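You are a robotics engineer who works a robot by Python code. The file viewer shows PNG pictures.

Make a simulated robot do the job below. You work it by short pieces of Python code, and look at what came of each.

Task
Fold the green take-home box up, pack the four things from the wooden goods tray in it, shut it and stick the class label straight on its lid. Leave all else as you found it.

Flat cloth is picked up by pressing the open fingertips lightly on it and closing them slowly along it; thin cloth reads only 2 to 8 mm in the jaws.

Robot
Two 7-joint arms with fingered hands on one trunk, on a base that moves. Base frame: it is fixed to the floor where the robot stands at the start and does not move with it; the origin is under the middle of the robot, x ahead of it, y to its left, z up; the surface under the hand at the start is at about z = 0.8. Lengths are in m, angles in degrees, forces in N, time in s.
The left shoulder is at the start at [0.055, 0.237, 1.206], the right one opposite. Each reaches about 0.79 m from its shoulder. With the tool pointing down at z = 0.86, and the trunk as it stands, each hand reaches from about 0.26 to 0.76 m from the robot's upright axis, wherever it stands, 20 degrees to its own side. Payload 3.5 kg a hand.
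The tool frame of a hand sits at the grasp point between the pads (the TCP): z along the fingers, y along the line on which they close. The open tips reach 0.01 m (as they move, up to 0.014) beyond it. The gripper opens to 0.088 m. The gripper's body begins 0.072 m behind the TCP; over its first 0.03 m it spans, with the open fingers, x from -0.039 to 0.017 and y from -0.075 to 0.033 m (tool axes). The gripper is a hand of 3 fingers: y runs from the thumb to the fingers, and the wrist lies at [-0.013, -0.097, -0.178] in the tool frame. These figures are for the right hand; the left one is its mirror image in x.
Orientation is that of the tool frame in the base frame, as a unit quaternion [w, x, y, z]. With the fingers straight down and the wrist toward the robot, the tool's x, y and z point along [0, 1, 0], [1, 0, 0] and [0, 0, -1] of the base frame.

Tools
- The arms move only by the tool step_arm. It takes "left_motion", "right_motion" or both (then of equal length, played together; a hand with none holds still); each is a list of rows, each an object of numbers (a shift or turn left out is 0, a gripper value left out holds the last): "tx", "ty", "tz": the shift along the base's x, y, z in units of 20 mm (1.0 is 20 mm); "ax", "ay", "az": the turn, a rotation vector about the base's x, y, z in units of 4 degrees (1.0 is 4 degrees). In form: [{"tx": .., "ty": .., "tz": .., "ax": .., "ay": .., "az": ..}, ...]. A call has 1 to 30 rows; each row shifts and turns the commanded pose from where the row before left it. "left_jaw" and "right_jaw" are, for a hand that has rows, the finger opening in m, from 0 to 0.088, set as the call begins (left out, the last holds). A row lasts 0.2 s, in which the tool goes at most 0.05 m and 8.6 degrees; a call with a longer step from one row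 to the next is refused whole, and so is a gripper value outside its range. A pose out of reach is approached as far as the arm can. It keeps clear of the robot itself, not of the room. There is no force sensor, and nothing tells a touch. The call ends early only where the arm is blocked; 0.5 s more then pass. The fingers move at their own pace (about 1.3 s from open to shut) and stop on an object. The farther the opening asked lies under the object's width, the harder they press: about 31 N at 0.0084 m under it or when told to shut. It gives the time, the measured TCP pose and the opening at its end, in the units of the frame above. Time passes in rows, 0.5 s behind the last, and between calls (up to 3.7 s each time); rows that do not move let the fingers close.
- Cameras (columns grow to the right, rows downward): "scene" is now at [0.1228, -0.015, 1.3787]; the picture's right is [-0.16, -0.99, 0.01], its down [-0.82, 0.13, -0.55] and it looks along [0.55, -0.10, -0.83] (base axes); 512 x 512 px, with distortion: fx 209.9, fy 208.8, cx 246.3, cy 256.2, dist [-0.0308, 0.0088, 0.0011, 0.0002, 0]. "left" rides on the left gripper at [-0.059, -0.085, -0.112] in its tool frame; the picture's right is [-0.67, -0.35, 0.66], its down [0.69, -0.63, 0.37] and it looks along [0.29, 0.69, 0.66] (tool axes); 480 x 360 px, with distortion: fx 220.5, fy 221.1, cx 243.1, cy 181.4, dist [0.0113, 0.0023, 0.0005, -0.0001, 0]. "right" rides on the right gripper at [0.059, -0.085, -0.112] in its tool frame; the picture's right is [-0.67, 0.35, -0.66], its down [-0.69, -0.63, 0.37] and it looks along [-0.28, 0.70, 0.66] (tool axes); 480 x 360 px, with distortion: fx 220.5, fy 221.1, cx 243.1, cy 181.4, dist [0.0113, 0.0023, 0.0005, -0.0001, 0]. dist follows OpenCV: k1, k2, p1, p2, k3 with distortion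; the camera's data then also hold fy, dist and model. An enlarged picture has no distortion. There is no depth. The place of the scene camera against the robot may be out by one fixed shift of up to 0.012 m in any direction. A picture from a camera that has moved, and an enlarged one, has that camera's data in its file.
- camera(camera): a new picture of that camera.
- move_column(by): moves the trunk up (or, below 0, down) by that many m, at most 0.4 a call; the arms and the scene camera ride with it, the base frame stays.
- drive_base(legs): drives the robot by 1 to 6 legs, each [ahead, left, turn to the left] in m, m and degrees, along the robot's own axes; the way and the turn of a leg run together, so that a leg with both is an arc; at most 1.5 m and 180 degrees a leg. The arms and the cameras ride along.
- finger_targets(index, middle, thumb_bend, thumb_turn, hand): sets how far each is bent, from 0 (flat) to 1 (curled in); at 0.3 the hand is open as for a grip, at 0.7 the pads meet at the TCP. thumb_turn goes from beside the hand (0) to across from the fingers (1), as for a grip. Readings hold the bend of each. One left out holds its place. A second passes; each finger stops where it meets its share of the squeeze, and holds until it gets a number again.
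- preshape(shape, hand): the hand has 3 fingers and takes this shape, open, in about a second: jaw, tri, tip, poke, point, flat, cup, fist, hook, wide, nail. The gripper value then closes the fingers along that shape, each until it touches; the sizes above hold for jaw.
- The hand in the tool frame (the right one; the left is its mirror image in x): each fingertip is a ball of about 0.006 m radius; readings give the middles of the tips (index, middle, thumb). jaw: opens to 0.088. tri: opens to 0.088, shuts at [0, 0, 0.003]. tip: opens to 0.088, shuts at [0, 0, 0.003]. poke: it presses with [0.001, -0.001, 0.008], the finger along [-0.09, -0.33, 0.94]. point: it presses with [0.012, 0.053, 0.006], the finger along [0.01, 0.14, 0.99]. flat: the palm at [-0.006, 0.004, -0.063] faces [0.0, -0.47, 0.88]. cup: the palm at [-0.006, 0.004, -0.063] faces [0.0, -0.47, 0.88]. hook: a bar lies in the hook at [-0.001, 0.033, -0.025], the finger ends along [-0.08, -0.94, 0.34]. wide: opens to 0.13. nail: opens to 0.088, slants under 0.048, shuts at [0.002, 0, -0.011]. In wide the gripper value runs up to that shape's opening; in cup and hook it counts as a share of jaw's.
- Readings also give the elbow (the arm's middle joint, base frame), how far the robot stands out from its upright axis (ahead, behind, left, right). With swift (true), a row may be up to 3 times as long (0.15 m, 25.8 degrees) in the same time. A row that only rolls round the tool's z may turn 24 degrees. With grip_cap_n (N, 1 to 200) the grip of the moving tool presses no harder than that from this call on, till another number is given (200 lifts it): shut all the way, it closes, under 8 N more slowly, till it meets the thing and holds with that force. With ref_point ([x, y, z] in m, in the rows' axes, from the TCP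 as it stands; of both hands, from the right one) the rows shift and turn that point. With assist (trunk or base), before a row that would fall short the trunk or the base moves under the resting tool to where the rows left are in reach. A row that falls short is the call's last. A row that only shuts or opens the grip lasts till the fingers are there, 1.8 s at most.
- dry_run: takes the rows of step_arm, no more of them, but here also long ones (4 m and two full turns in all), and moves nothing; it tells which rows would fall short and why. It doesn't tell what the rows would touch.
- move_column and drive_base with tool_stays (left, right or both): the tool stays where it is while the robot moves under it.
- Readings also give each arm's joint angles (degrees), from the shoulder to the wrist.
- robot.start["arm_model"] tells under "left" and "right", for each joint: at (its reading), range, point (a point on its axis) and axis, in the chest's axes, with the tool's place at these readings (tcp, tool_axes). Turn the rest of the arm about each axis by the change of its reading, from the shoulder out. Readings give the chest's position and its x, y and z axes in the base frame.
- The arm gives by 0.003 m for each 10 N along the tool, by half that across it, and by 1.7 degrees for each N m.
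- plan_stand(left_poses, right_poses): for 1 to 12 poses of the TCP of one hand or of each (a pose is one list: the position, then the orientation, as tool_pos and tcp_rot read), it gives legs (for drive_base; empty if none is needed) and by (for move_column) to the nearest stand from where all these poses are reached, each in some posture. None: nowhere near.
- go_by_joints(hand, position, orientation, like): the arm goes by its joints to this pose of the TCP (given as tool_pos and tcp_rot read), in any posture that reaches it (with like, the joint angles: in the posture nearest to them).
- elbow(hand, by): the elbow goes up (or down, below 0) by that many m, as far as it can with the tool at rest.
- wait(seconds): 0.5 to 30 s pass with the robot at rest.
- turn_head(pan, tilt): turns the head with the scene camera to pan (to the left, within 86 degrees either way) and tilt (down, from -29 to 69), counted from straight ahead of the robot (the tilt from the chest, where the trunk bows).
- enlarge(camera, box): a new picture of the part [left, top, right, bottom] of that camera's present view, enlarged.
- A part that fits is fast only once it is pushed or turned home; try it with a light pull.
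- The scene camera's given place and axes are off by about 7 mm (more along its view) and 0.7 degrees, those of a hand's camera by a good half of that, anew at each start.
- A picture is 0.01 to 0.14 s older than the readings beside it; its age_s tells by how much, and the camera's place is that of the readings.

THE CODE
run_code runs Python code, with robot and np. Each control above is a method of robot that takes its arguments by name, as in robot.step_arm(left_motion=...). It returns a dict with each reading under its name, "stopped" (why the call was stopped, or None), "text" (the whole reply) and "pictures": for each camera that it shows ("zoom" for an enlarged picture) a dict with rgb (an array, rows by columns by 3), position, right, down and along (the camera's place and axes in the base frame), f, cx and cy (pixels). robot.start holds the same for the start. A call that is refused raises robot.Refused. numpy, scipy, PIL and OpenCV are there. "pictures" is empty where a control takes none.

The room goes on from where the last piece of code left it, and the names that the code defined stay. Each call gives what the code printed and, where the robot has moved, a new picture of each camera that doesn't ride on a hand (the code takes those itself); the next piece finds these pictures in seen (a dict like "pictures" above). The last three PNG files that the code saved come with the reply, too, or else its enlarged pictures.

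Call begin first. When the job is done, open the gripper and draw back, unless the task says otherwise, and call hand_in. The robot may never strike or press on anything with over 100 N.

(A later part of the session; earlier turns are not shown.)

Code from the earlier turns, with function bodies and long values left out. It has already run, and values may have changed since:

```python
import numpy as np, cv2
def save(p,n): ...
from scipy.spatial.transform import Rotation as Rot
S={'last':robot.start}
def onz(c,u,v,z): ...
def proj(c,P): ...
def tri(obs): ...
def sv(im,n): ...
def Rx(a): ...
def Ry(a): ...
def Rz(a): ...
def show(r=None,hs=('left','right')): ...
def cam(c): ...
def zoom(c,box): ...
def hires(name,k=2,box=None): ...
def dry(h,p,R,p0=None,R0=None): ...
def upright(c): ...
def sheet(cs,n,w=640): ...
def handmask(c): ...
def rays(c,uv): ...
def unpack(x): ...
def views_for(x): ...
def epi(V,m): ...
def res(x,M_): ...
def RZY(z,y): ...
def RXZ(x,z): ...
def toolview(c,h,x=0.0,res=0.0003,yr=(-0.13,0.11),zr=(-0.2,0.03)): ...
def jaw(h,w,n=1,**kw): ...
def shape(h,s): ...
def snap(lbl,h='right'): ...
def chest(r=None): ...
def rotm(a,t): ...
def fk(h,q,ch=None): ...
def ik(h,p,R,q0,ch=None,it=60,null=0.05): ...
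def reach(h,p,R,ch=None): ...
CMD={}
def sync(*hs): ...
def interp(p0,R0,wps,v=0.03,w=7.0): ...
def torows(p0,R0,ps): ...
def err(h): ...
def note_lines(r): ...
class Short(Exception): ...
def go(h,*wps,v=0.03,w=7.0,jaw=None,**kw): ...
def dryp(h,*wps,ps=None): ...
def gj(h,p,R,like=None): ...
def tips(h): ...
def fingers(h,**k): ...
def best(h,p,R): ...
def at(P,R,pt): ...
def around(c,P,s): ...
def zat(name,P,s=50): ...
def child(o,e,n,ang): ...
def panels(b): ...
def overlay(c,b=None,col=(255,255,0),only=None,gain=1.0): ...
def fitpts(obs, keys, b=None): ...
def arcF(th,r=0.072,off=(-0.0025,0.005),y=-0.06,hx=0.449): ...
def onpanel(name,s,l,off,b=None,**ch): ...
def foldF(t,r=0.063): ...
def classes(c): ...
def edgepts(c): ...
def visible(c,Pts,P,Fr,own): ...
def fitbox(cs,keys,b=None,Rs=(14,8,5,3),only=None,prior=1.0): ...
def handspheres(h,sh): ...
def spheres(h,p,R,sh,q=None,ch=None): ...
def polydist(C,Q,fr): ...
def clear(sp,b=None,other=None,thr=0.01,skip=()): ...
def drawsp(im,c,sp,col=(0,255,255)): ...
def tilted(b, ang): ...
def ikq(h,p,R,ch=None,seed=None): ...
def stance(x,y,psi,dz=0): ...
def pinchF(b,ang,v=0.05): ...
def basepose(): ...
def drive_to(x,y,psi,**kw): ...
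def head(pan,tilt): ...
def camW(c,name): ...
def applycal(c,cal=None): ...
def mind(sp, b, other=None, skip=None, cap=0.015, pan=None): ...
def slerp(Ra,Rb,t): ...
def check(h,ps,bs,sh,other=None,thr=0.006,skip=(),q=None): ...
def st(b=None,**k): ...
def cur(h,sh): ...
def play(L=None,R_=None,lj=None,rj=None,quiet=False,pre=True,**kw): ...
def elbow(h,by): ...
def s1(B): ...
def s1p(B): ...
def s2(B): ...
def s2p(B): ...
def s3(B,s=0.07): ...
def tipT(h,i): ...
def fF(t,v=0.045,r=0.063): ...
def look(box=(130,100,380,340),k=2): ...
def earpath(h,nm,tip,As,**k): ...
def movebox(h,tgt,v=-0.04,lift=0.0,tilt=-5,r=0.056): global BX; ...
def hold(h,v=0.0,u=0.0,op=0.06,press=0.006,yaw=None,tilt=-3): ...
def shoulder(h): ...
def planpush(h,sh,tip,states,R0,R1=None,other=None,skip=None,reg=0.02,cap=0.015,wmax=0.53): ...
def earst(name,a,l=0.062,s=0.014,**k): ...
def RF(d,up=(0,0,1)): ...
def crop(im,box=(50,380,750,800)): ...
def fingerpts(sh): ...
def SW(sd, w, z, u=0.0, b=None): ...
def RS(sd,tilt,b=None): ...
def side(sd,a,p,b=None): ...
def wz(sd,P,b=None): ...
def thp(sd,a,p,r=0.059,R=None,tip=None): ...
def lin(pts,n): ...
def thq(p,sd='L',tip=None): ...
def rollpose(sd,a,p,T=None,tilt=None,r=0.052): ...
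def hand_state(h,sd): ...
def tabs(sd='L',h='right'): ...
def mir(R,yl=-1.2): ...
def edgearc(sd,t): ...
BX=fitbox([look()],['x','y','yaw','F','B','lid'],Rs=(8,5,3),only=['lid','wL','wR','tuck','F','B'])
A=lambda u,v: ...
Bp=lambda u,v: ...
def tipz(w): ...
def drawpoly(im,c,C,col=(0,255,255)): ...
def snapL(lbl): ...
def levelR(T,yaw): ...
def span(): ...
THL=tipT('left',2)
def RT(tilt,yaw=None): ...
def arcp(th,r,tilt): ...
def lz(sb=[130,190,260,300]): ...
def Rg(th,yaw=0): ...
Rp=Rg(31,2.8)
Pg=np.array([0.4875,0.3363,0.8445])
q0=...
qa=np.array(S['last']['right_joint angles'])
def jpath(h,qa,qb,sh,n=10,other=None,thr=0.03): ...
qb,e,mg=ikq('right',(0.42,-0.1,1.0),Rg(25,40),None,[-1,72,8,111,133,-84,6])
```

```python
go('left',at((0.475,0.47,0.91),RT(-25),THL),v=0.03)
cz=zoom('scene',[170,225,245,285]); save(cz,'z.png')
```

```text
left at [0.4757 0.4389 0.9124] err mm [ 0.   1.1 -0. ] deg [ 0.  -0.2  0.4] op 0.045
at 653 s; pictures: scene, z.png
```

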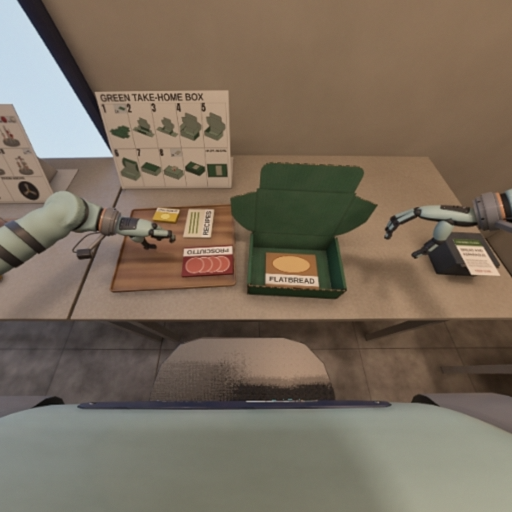

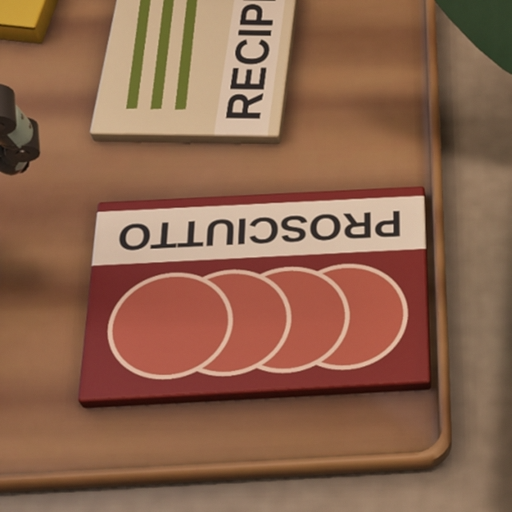

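```python
C=np.array([onz(cz,u,v,0.813) for u,v in [(79,401),(430,382),(424,187),(99,203)]]); print(C, C.mean(0))
print([round(np.linalg.norm(C[i]-C[(i+1)%4]),4) for i in range(4)], np.degrees(np.arctan2(-(C[0]-C[1])[0],(C[0]-C[1])[1])))
print('rec near edge',onz(cz,91,134,0.812),onz(cz,280,137,0.812))
print('rim',onz(cz,437,300,0.81),onz(cz,433,200,0.81))
PC=C.mean(0); yawP=3.0
ey=Rz(yawP)@np.array([0,1,0]); ex=Rz(yawP)@np.array([1,0,0]); ez=np.array([0,0,1.])
for tl in [-14,-22,-30]:
  for tr in [12,20]:
    th=np.array([PC[0],PC[1],0.8127])+ey*0.0805
    pl,Rl=at(th,RT(tl,yawP),THL); 
    pr=np.array([PC[0],PC[1],0.820])-ey*0.002; Rr_=Rg(tr,yawP)
    print(tl,tr,clear(spheres('right',pr,Rr_,0.12),None,spheres('left',pl,Rl,'thn'),0.03,[(n,'tray') for n in ['i1','i2','m1','m2','t1','t2','i0','m0','t0']]+[(n,'table') for n in ['i1','i2','m1','m2','t1','t2']]))
```

```text
[[0.4323 0.4171 0.813 ]
 [0.44   0.2681 0.813 ]
 [0.539  0.2731 0.813 ]
 [0.5314 0.4222 0.813 ]] [0.4856 0.3451 0.813 ]
[0.1492, 0.0991, 0.1492, 0.0993] 2.9611702843317587
rec near edge [0.5705 0.4316 0.812 ] [0.5681 0.342  0.812 ]
rim [0.4813 0.2661 0.81  ] [0.5337 0.269  0.81  ]
-14 12 {('i1', 'other'): 25.5, ('i0', 'other'): 25.0, ('t0', 'other'): 26.6}
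-14 20 {('i1', 'other'): 27.9, ('i0', 'other'): 28.5}
-22 12 {('i1', 'other'): 27.8, ('i0', 'other'): 26.7, ('t0', 'other'): 29.6}
-22 20 {}
-30 12 {}
-30 20 {}
at 653 s; pictures: none, as the robot has not moved
```

```python
fingers('left',index=0.9)
THL=tipT('left',2); print(THL)
go('right',((0.42,0.1,0.99),Rg(35,30)),((0.43,0.26,0.98),Rg(28,12)),v=0.04)
shape('right','wide'); jaw('right',0.116)
Rp=Rg(14,yawP); Pg=np.array([PC[0],PC[1],0.8225])-ey*0.003
q0=S['last']['right_joint angles']
wp=[((0.46,0.325,0.91),Rg(18,yawP)),(Pg-0.03*Rp[:,2],Rp)]
for P_,R_ in interp(*CMD['right'],wp,0.03,7):
    q0,e,mg=ikq('right',P_,R_,None,q0); print(P_.round(3),round(mg),clear(spheres('right',P_,R_,0.116,q0),BX,cur('left','thn'),0.02))
print(S['last']['right_elbow'] if 'right_elbow' in S['last'] else '')
```

```text
[-0.0002 -0.0283 -0.0113]
right at [0.4289 0.2619 0.9807] err mm [-1.1  1.9  0.7] deg [ 0.  -0.1  0. ] op 0.0485
[0.438 0.276 0.962] 15 {}
[0.445 0.292 0.945] 20 {}
[0.452 0.309 0.928] 25 {}
[0.46  0.325 0.91 ] 30 {}
[0.469 0.328 0.891] 30 {}
[0.477 0.332 0.871] 29 {}
[0.486 0.335 0.852] 29 {('m2', 'tray'): 10.5, ('i2', 'tray'): 14.9, ('t2', 'tray'): 14.6}
[0.338, 0.0341, 1.0005]
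at 660 s; pictures: scene
```

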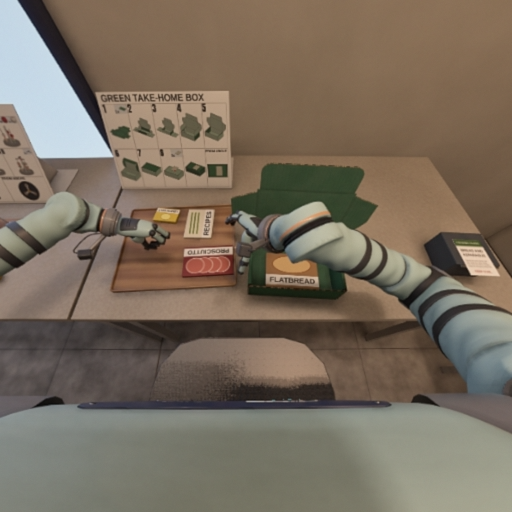

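```python
go('right',*wp,v=0.03)
E0=np.array([PC[0],PC[1],0])+ey*0.0746   # left end face centre
go('left',at(E0+ey*0.016+ez*0.84,RT(-16,yawP),THL),at(E0+ey*0.013+ez*0.815,RT(-14,yawP),THL)+(0.01,))
go('right',(Pg,Rp),v=0.008)
print(tips('right'),tips('left'))
sv(sheet([cam('left'),cam('right')],2,800),'l.png')
```

```text
right at [0.4874 0.3351 0.8501] err mm [ 1.2  0.3 -1.5] deg [-0. -0.  0.] op 0.1148
left at [0.4839 0.4032 0.8096] err mm [ 1.1  0.8 -1.3] deg [ 0.1 -0.1 -0. ] op 0.0118
right at [0.4867 0.3425 0.8218] err mm [ 0.9  0.4 -0.7] deg [ 0.  -0.  -0.1] op 0.1148
[[0.5499 0.349  0.8292]
 [0.5498 0.3349 0.824 ]
 [0.4225 0.3374 0.8287]] [[0.479  0.4235 0.8377]
 [0.4913 0.4162 0.8475]
 [0.4822 0.4334 0.8138]]
at 666 s; pictures: scene, l.png
```

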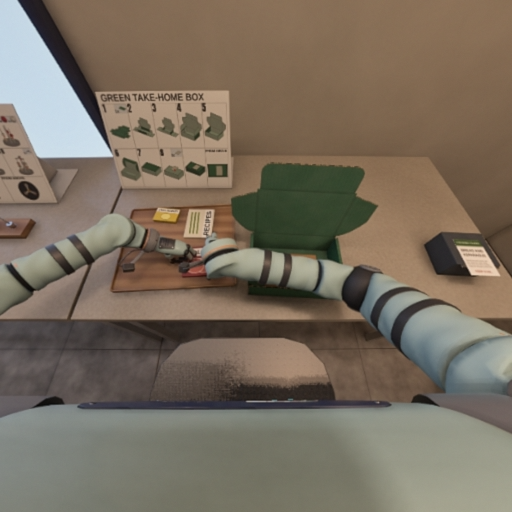

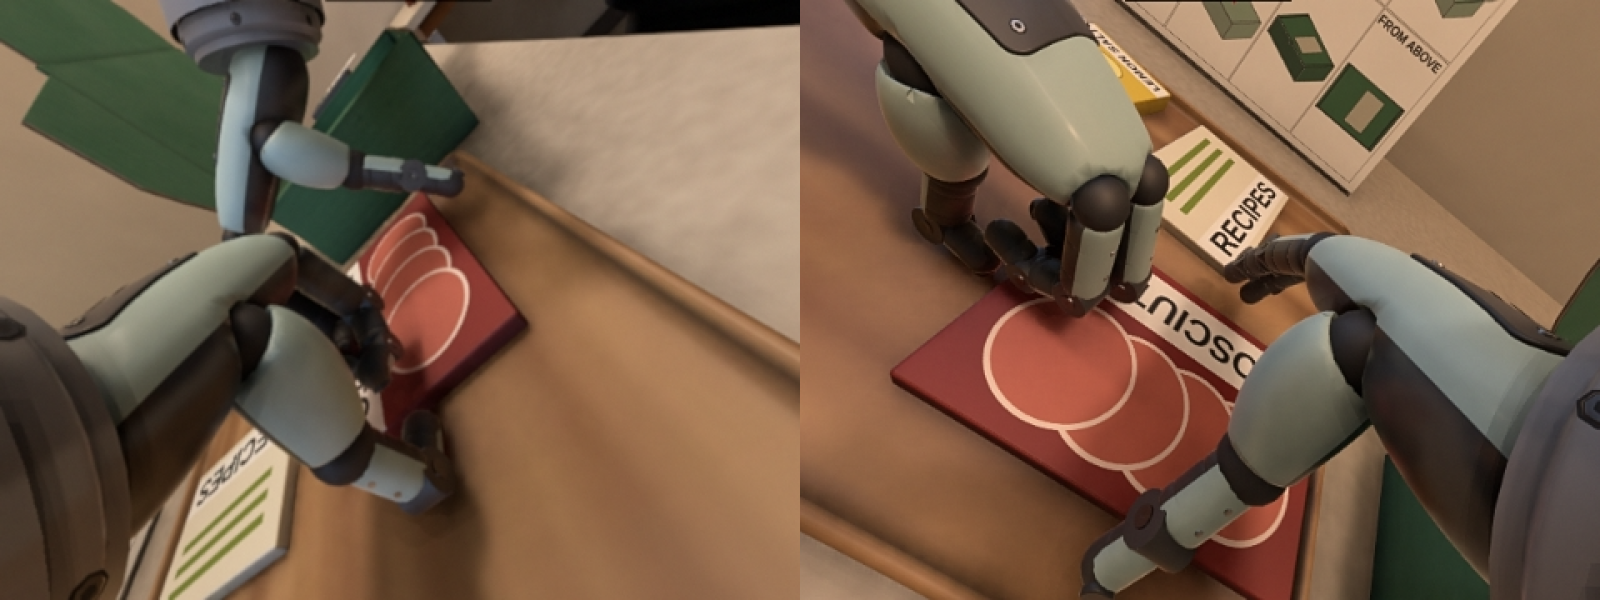

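```python
PV=np.array([PC[0],PC[1],0.8085])-ey*0.0745
def arc2(th,r,tilt): t=np.radians(th); return at(PV+ey*r*np.cos(t)+ez*r*np.sin(t),RT(tilt,yawP),THL)
w=[at(PV+ey*0.160+ez*0.002,RT(-14,yawP),THL)+(0.005,),at(PV+ey*0.153+ez*0.0015,RT(-14,yawP),THL)+(0.003,),at(PV+ey*0.1495+ez*0.0025,RT(-15,yawP),THL)+(0.003,)]
for th,r,ti in [(3,0.149,-16),(6,0.1485,-18),(9,0.148,-20),(13,0.1475,-22)]: w.append(arc2(th,r,ti)+(0.012,))
go('left',*w)
c1=cam('right')
r=jaw('right',0.085,grip_cap_n=8); print(r['right_opening'])
c2=cam('right')
go('left',arc2(13,0.165,-22),v=0.01)
print(S['last']['right_opening'],tips('right'))
sv(sheet([c1,c2,cam('left'),cam('right')],2,700),'l.png')
```

```text
left at [0.4848 0.3845 0.8416] err mm [ 1.   0.7 -0.2] deg [0.  0.4 0.1] op 0.0128
0.0851
left at [0.4817 0.4    0.8447] err mm [-1.3 -0.9 -1. ] deg [0.1 0.2 0.3] op 0.0121
0.0852 [[0.535  0.3507 0.8197]
 [0.5353 0.3374 0.817 ]
 [0.437  0.34   0.8202]]
at 671 s; pictures: scene, l.png
```

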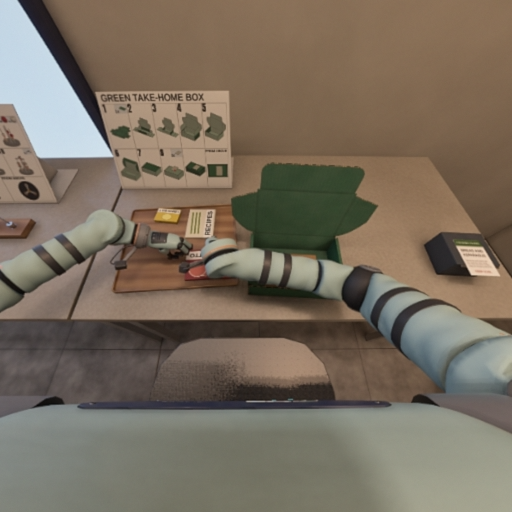

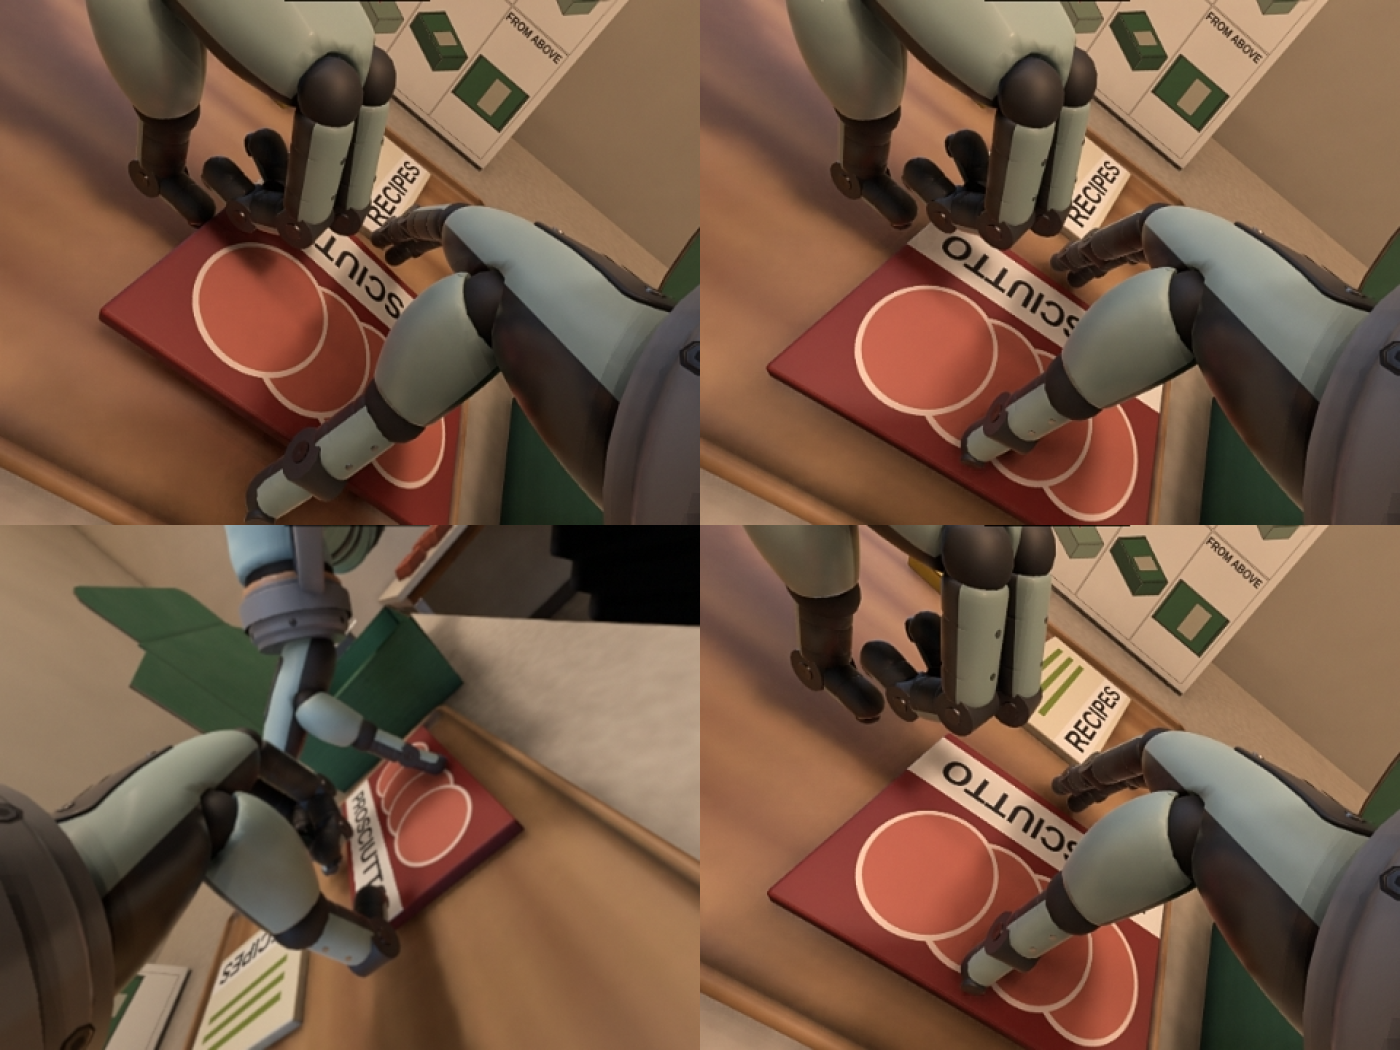

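```python
jaw('right',0.11,grip_cap_n=200)
go('right',(Pg-0.05*Rp[:,2],Rp),((0.45,0.30,0.93),Rg(20,10)),v=0.03)
shape('right','jaw'); jaw('right',0.04)
go('right',((0.45,0.215,0.935),Rg(22,20)))
go('left',at((0.48,0.45,0.85),RT(-16,yawP),THL))
print(clear(cur('right',0.04),BX,cur('left','thn'),0.03))
cz=zoom('scene',[170,225,245,285]); save(cz,'z.png')
cR=hires('right',2); save(cR,'r.png'); cL=hires('left',2); save(cL,'l.png')
```

```text
right at [0.4507 0.3003 0.9293] err mm [ 0.7  0.3 -0.7] deg [-0.1 -0.1  0.1] op 0.1113
right at [0.4506 0.2148 0.9355] err mm [ 0.6 -0.2  0.5] deg [-0.2 -0.1 -0.2] op 0.0401
left at [0.4824 0.4201 0.8469] err mm [ 0.6  0.3 -0. ] deg [ 0.1 -0.   0.3] op 0.0121
{}
at 678 s; pictures: scene, z.png, r.png, l.png
```

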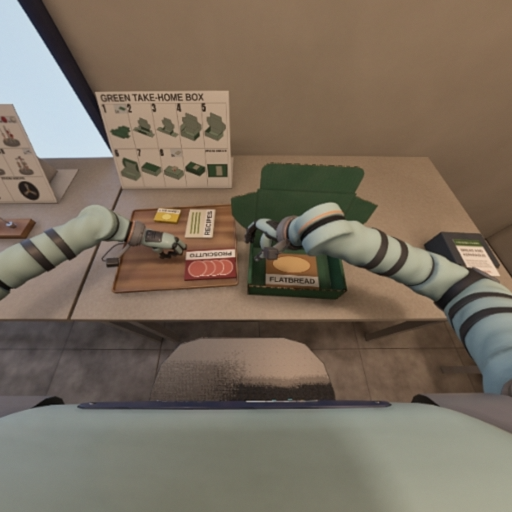

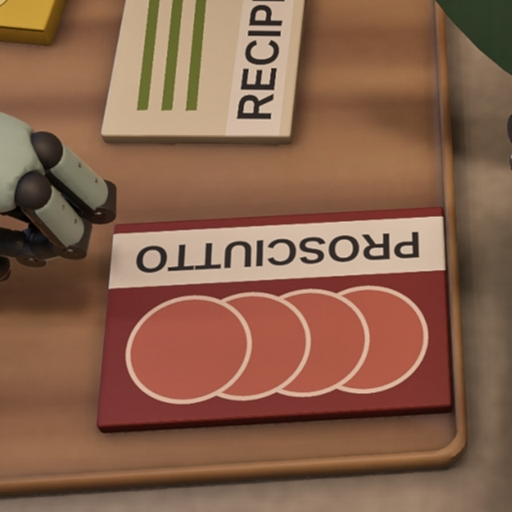

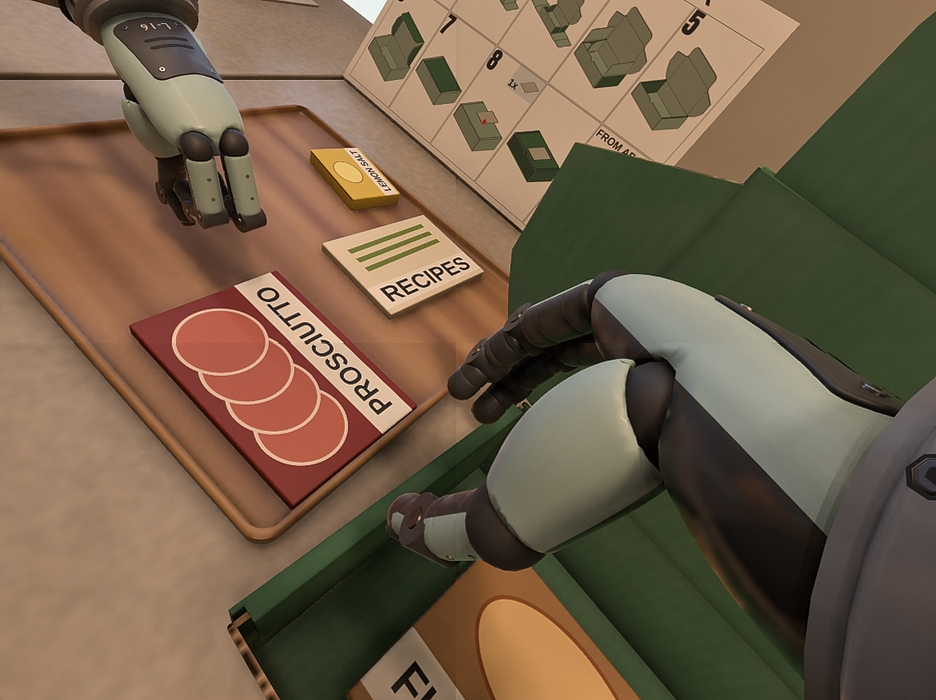

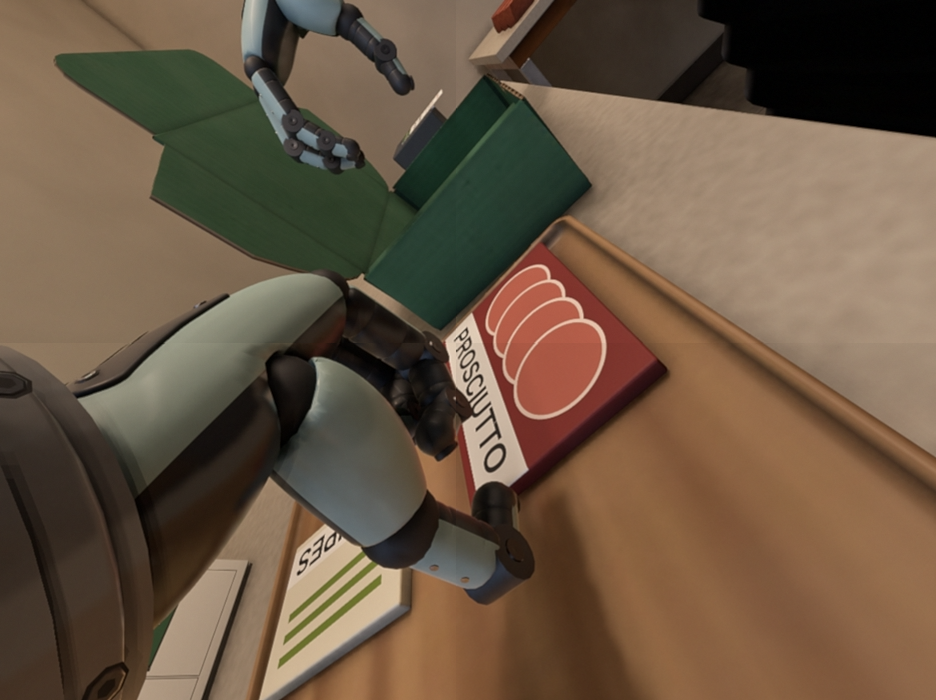

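```python
print(tri([(cL,666,367),(cR,131,325),(cz,97,425)]))
print(tri([(cL,541,243),(cR,290,504),(cz,451,404)]))
print(tri([(cR,273,271),(cz,116,225)]))
print(tri([(cR,413,405),(cz,443,208)]))
print('rec',tri([(cL,404,606),(cR,323,244),(cz,102,135)]))
a=zoom('left',[180,270,240,330]); b=zoom('left',[300,160,360,220]); d=zoom('right',[170,120,230,180]); e_=zoom('left',[225,235,285,295])
sv(np.vstack([np.hstack([cv2.resize(k['rgb'],(600,600)) for k in (a,b)]),np.hstack([cv2.resize(k['rgb'],(600,600)) for k in (d,e_)])]),'z.png'); print(a['rgb'].shape)
```

```text
(array([0.4224, 0.4119, 0.8087]), array([0.0023, 0.0016, 0.0021]))
(array([0.4299, 0.2615, 0.8109]), array([0.0011, 0.0014, 0.002 ]))
(array([0.5162, 0.4119, 0.8183]), array([0.0007, 0.0007]))
(array([0.5189, 0.2642, 0.8269]), array([0.0006, 0.0006]))
rec (array([0.5725, 0.4293, 0.8083]), array([0.0022, 0.002 , 0.001 ]))
(358, 480, 3)
at 678 s; pictures: z.png
```

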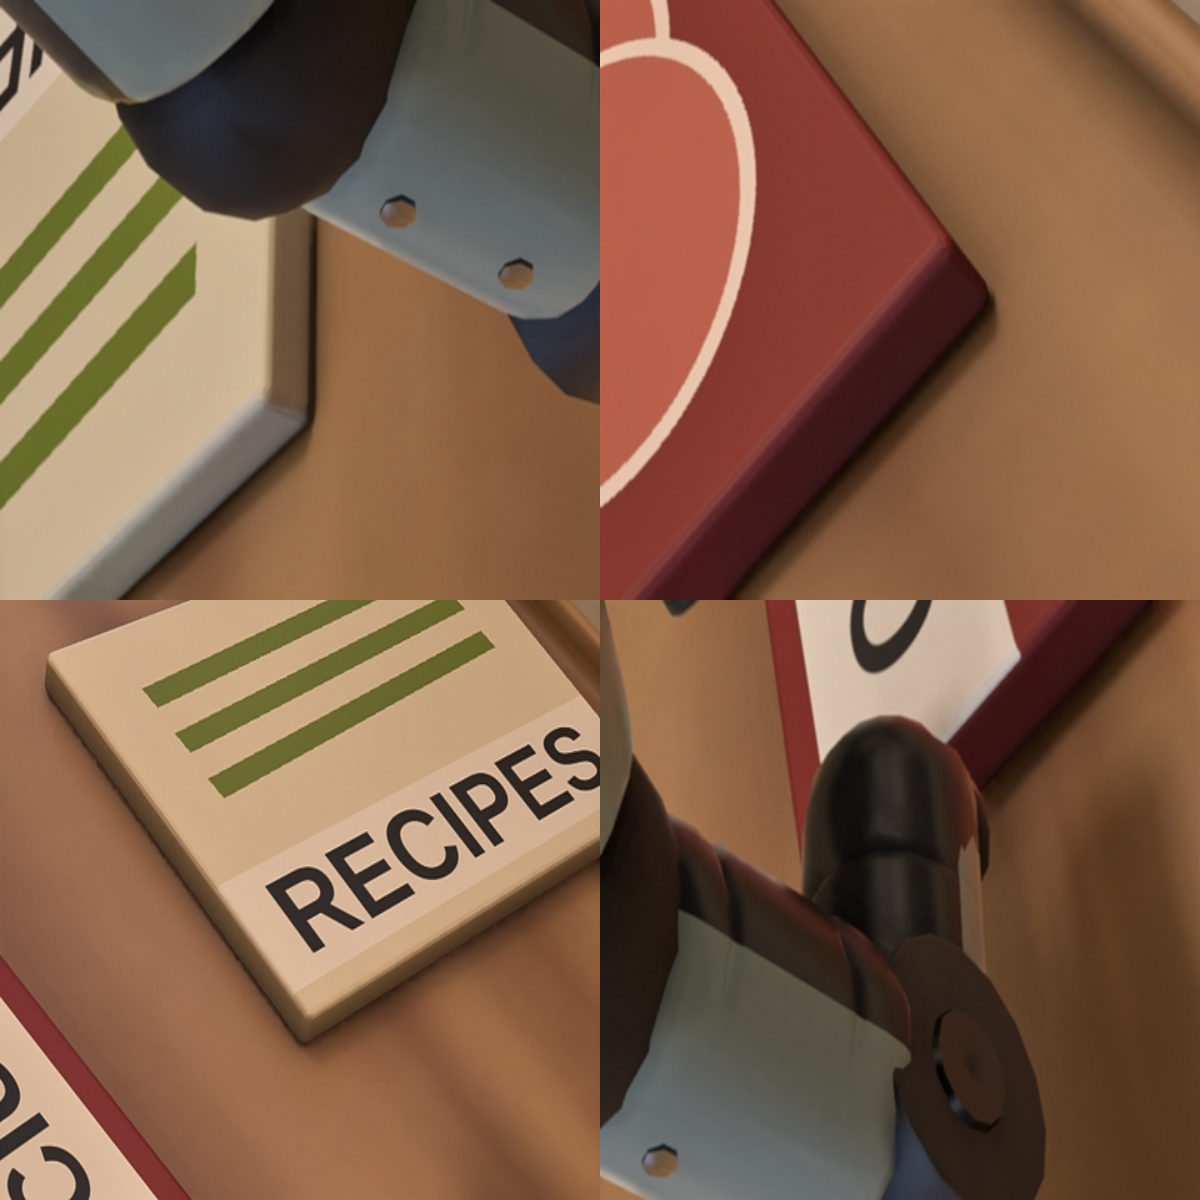

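```python
def vert(c,top,bot,zb=0.804):
    h,w=c['rgb'].shape[:2]; f=lambda p:(p[0]*w/600,p[1]*h/600)
    B=onz(c,*f(bot),zb); best=min(((np.linalg.norm(proj(c,B+ez*t)[0]-f(top)),t) for t in np.arange(0.002,0.02,0.0001)))
    return B,best
print(vert(a,(268,398),(312,423))); print(vert(b,(345,240),(393,300))); print(vert(d,(305,415),(303,445)))
C=np.array([onz(cz,u,v,0.813) for u,v in [(97,425),(451,404),(443,208),(116,225)]]); print(C, C.mean(0))
C2=np.array([onz(cR,u,v,0.813) for u,v in [(131,325),(290,504),(413,405),(273,271)]]); print(C2, C2.mean(0))
print([onz(cL,u,v,0.813) for u,v in [(661,362),(541,243)]])
```

```text
(array([0.5691, 0.4307, 0.804 ]), (2.6269954561993765, 0.006599999999999992))
(array([0.4207, 0.4111, 0.804 ]), (1.8000390843074037, 0.008499999999999988))
(array([0.571 , 0.3401, 0.804 ]), (4.1191631722127005, 0.006599999999999992))
[[0.4218 0.4088 0.813 ]
 [0.4303 0.2598 0.813 ]
 [0.5282 0.265  0.813 ]
 [0.5201 0.4137 0.813 ]] [0.4751 0.3368 0.813 ]
[[0.4225 0.41   0.813 ]
 [0.4292 0.2623 0.813 ]
 [0.5269 0.2681 0.813 ]
 [0.5186 0.4162 0.813 ]] [0.4743 0.3392 0.813 ]
[array([0.4203, 0.4145, 0.813 ]), array([0.4288, 0.268 , 0.813 ])]
at 678 s; pictures: none, as the robot has not moved
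```

```python
PC=np.array([0.4747,0.338,0.813]); yawP=3.1; ey=Rz(yawP)@np.array([0,1,0]); ex=Rz(yawP)@np.array([1,0,0])
PV=np.array([PC[0],PC[1],0.8085])-ey*0.0745
THL=tipT('left',2); print(THL)
for ti in [-14,-24,-34]:
    go('left',at(PV+ey*0.172+ez*0.010,RT(ti,yawP),THL),v=0.015,quiet=True)
    for zz in [0.003,0.0005]:
        go('left',at(PV+ey*0.172+ez*zz,RT(ti,yawP),THL),v=0.005,quiet=True); print(ti,0.8085+zz,tips('left')[2],tipT('left',2))
sv(sheet([cam('left'),cam('right')],2,800),'l.png')
print(dryp('left',arc2(0,0.152,-30),arc2(30,0.152,-42),arc2(58,0.15,-55)))
```

```text
[-0.0002 -0.0295 -0.0116]
-14 0.8115 [0.4694 0.4358 0.8119] [-0.0002 -0.0295 -0.0116]
-14 0.8089999999999999 [0.4688 0.4357 0.8121] [-0.0007 -0.0292 -0.0119]
-24 0.8115 [0.4703 0.4331 0.8126] [ 0.0003 -0.0289 -0.0111]
-24 0.8089999999999999 [0.4717 0.4352 0.8112] [ 0.0003 -0.0289 -0.0111]
-34 0.8115 [0.4718 0.4343 0.8142] [ 0.0013 -0.0283 -0.0106]
-34 0.8089999999999999 [0.4706 0.4361 0.8159] [ 0.0003 -0.0279 -0.0114]
every row is in reach
at 684 s; pictures: scene, l.png
```

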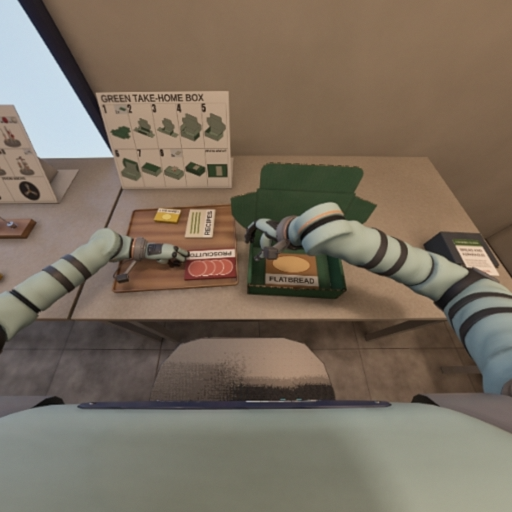

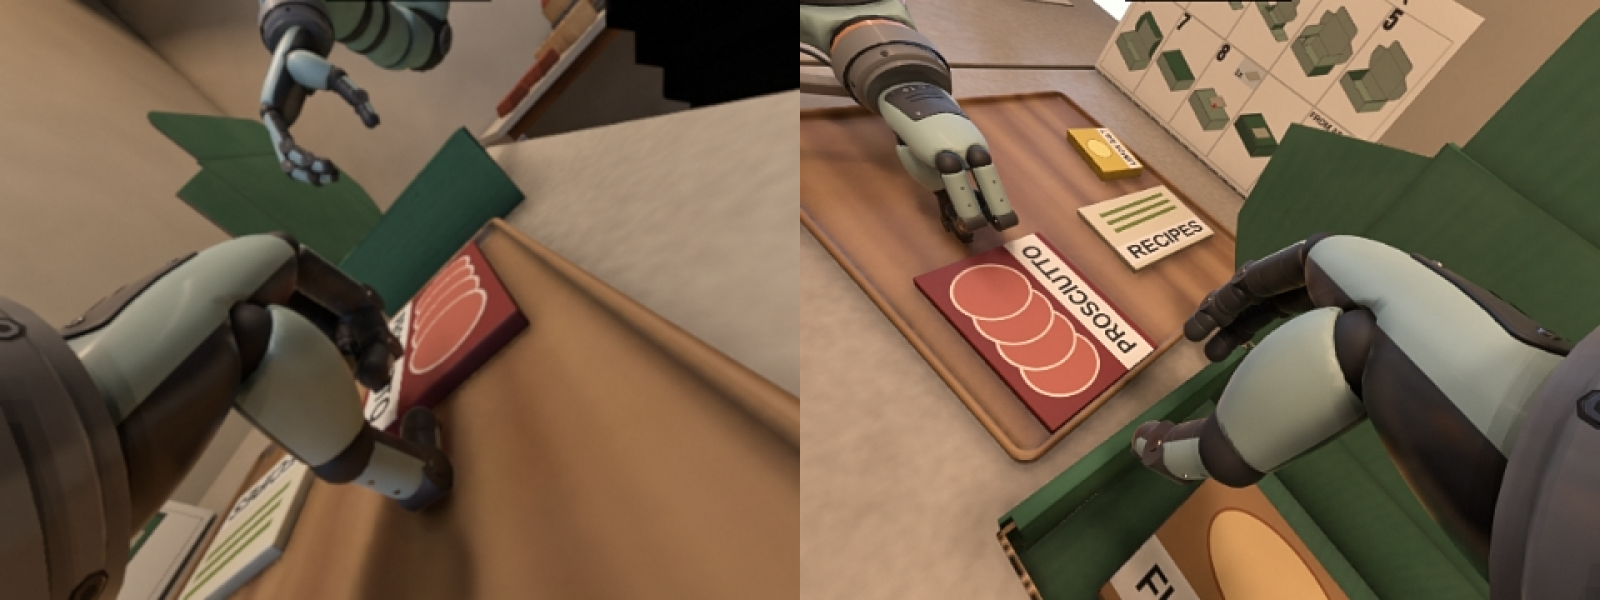

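```python
THL=np.array([-0.0002,-0.0295,-0.0115])
go('left',at(PV+ey*0.172+ez*0.010,RT(-34,yawP),THL),at(PV+ey*0.168+ez*0.008,RT(-14,yawP),THL),v=0.015,quiet=True)
ps=[at(PV+ey*r+ez*z,RT(-14,yawP),THL) for r,z in [(0.164,0.003),(0.160,0.0015),(0.157,0.0015),(0.154,0.0015),(0.1515,0.002),(0.151,0.003)]]
ps+=[arc2(th,r,ti) for th,r,ti in [(4,0.1505,-18),(10,0.150,-23),(17,0.150,-28),(25,0.1497,-33),(33,0.1494,-38),(41,0.149,-43),(49,0.1485,-48),(56,0.148,-53)]]
play(L=ps)
print(tips('left'))
sv(sheet([cam('left'),cam('right')],2,800),'l.png')
```

```text
left at [0.4761 0.3198 0.9497] err mm [0.2 0.4 1.9] deg [ 0.3 -0.1  0.2] op 0.0118
[[0.4704 0.353  0.9586]
 [0.4822 0.3536 0.9713]
 [0.4751 0.3458 0.9336]]
at 689 s; pictures: scene, l.png
```

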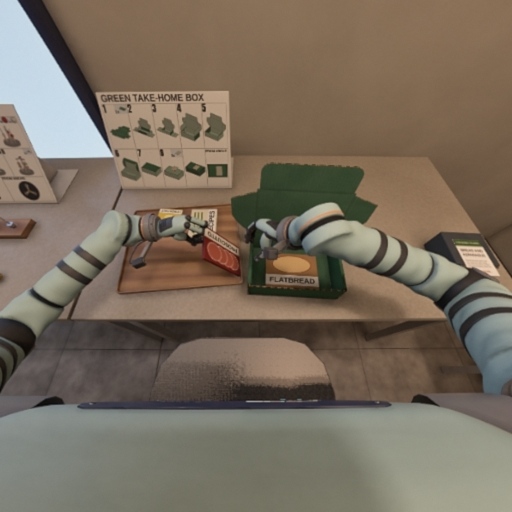

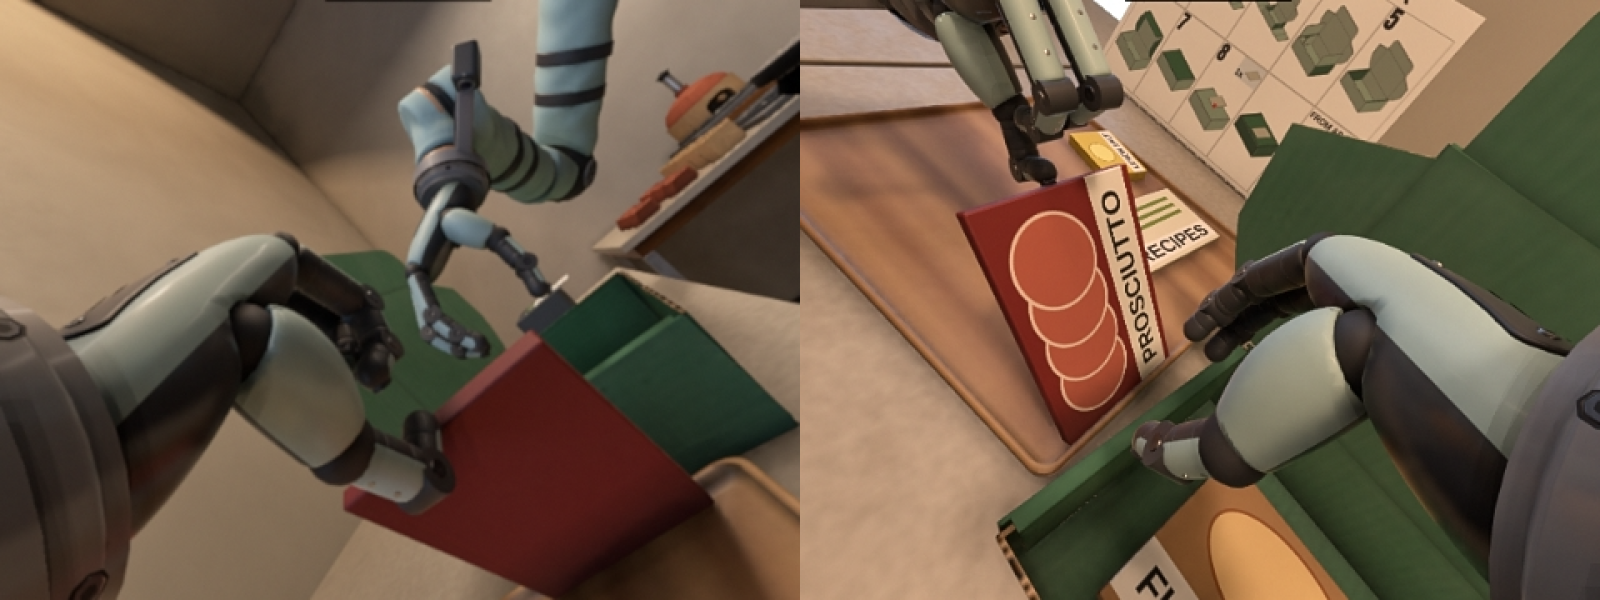

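```python
T=tips('left')[2]
a=zat('left',T,35); b=zat('right',T,30); d=zat('scene',T,20); e_=zoom('scene',[170,215,260,300])
sv(np.vstack([np.hstack([cv2.resize(k['rgb'],(600,600)) for k in (a,b)]),np.hstack([cv2.resize(k['rgb'],(600,600)) for k in (d,e_)])]),'z.png'); show()
```

```text
left [0.4761 0.3198 0.9497] z [ 0.047 -0.794 -0.606] y [ 0.033 -0.605  0.796] open 0.0118 fingers elb [0.226 0.661 0.985] j [22.4, 42.3, -27.9, 99.6, 149.1, -62.2, -68.7]
right [0.4503 0.2152 0.9351] z [-0.127  0.35  -0.928] y [ 0.942  0.336 -0.003] open 0.0401 jaw elb [ 0.304 -0.156  1.02 ] j [40.6, 41.0, -48.5, 129.5, 61.0, -86.4, 90.7]
t 688.6 stopped None chest [0.0687 0.2413 1.2006]
at 689 s; pictures: z.png
```

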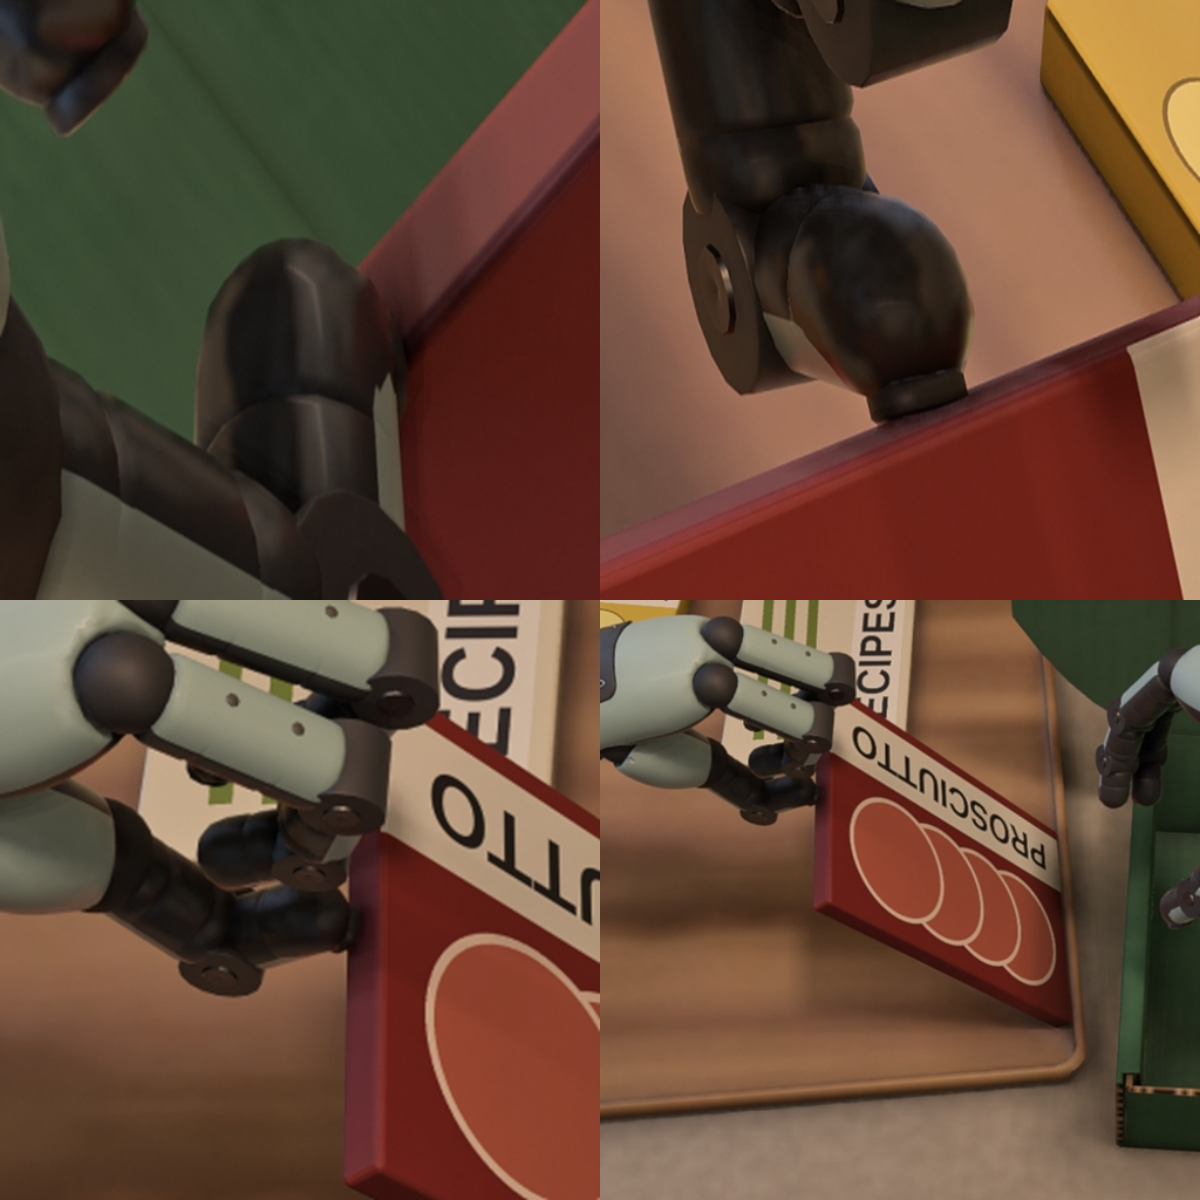

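```python
cz=e_; cR=hires('right',2); save(cR,'r.png'); cL=hires('left',2); save(cL,'l.png'); save(cz,'z.png')
```

```text
at 689 s; pictures: r.png, l.png, z.png
```

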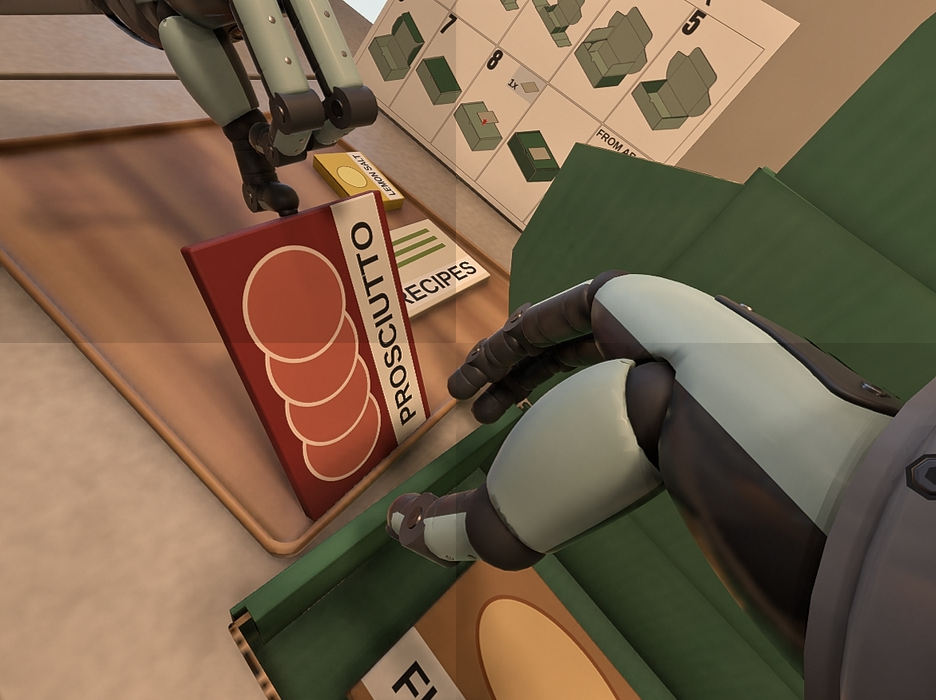

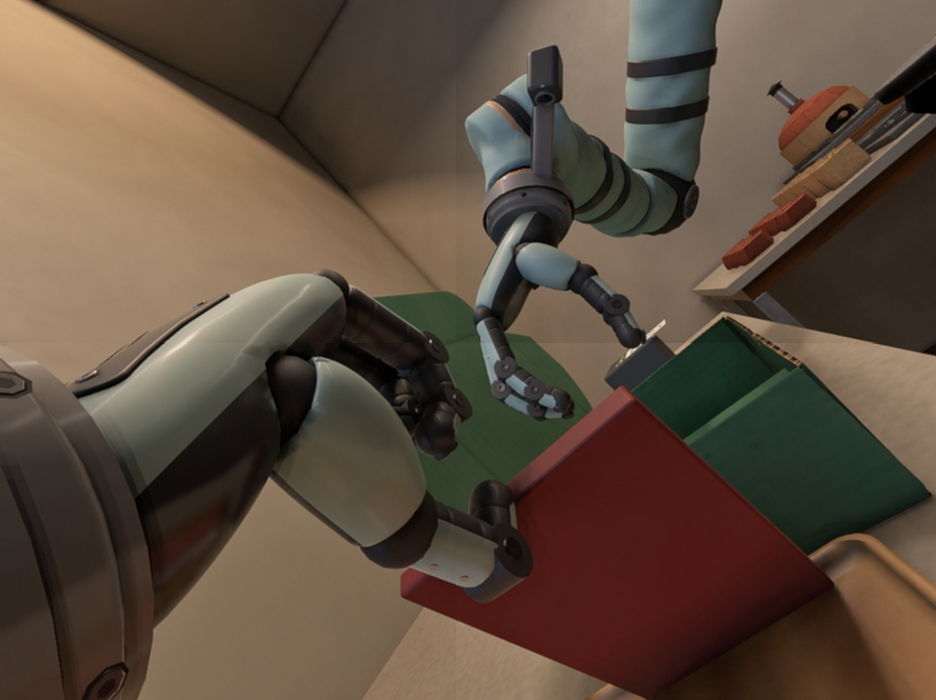

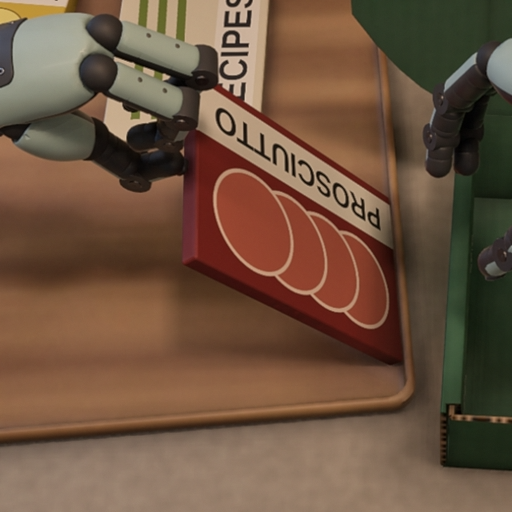

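```python
from scipy.optimize import least_squares
def fitslab(obs,dims,p0,R0):
    def f(x):
        R=Rot.from_rotvec(x[3:]).as_matrix()@R0
        return np.concatenate([(proj(c,x[:3]+R@(np.array(s)*dims/2))[0]-(u,v))/c['f']*np.linalg.norm(c['position']-x[:3])*1000 for c,s,u,v in obs])
    s=least_squares(f,np.r_[p0,0,0,0]); print('res mm',s.fun.round(1)); return s.x[:3],Rot.from_rotvec(s.x[3:]).as_matrix()@R0
DP=np.array([0.099,0.149,0.009])
obs=[(cR,(-1,1,1),190,248),(cR,(1,1,1),377,191),(cR,(-1,-1,1),315,520),(cR,(1,-1,1),430,416),(cL,(-1,1,1),622,386),(cL,(-1,1,-1),633,395),(cL,(1,1,-1),401,597),(cL,(-1,-1,-1),832,585),(cz,(-1,1,1),196,259),(cz,(-1,-1,1),403,360),(cz,(1,-1,1),391,197)]
pk,Rk=fitslab(obs,DP,(0.475,0.29,0.87),Rz(3)@Rx(55)); print(pk,Rk,Rot.from_matrix(Rk).as_euler('ZXY',degrees=True))
def Rpinch(al,Rk):
    y=-Rk[:,2]; z=np.cos(np.radians(al))*Rk[:,0]-np.sin(np.radians(al))*Rk[:,1]; return np.stack([np.cross(y,z),y,z],1)
Pn=pk+Rk@np.array([-0.0495+0.02,0.015,0])
for al in [25,35,45,55]:
    R_=Rpinch(al,Rk); q,e,mg=ikq('right',Pn,R_,None,S['last']['right_joint angles']); print(al,q.round(0),round(e,4),round(mg),fk('right',q,chest())[2][3].round(3),clear(spheres('right',Pn,R_,0.04,q),BX,cur('left','thn'),0.03))
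    print(dryp('right',((0.40,0.24,0.95),slerp(CMD['right'][1],R_,0.5)),(Pn-0.055*R_[:,2],R_),(Pn,R_)))
```

```text
res mm [ 0.6  0.9  1.3 -0.2  0.7 -0.1  0.4 -0.6 -0.3 -2.   1.4  1.7  0.8 -0.3  0.6 -1.5 -1.5 -1.2 -0.6 -0.2 -1.7  0.1]
[0.4799 0.2973 0.8688] [[ 0.9963 -0.0451  0.0725]
 [ 0.0853  0.5719 -0.8159]
 [-0.0047  0.8191  0.5736]] [ 4.5104 54.995   0.4654]
25 [ 63.  18. -90. 114.  33. -99.  11.] 0.0 30 [ 0.378 -0.013  1.045] {('i1', 'tray'): 25.4, ('i0', 'tray'): 28.7, ('i2', 'tray'): 25.3}
every row is in reach
35 [  68.   16.  -89.  112.   47. -101.   18.] 0.0 32 [0.392 0.003 1.069] {('i1', 'tray'): 26.9, ('i2', 'tray'): 25.2}
every row is in reach
45 [  73.   15.  -88.  109.   59. -100.   22.] 0.0 35 [0.404 0.016 1.094] {('i1', 'tray'): 28.5, ('i2', 'tray'): 25.3}
every row is in reach
55 [ 77.  15. -86. 104.  71. -98.  24.] 0.0 38 [0.41  0.026 1.112] {('i1', 'tray'): 30.0, ('i2', 'tray'): 25.5}
every row is in reach
at 689 s; pictures: scene
```

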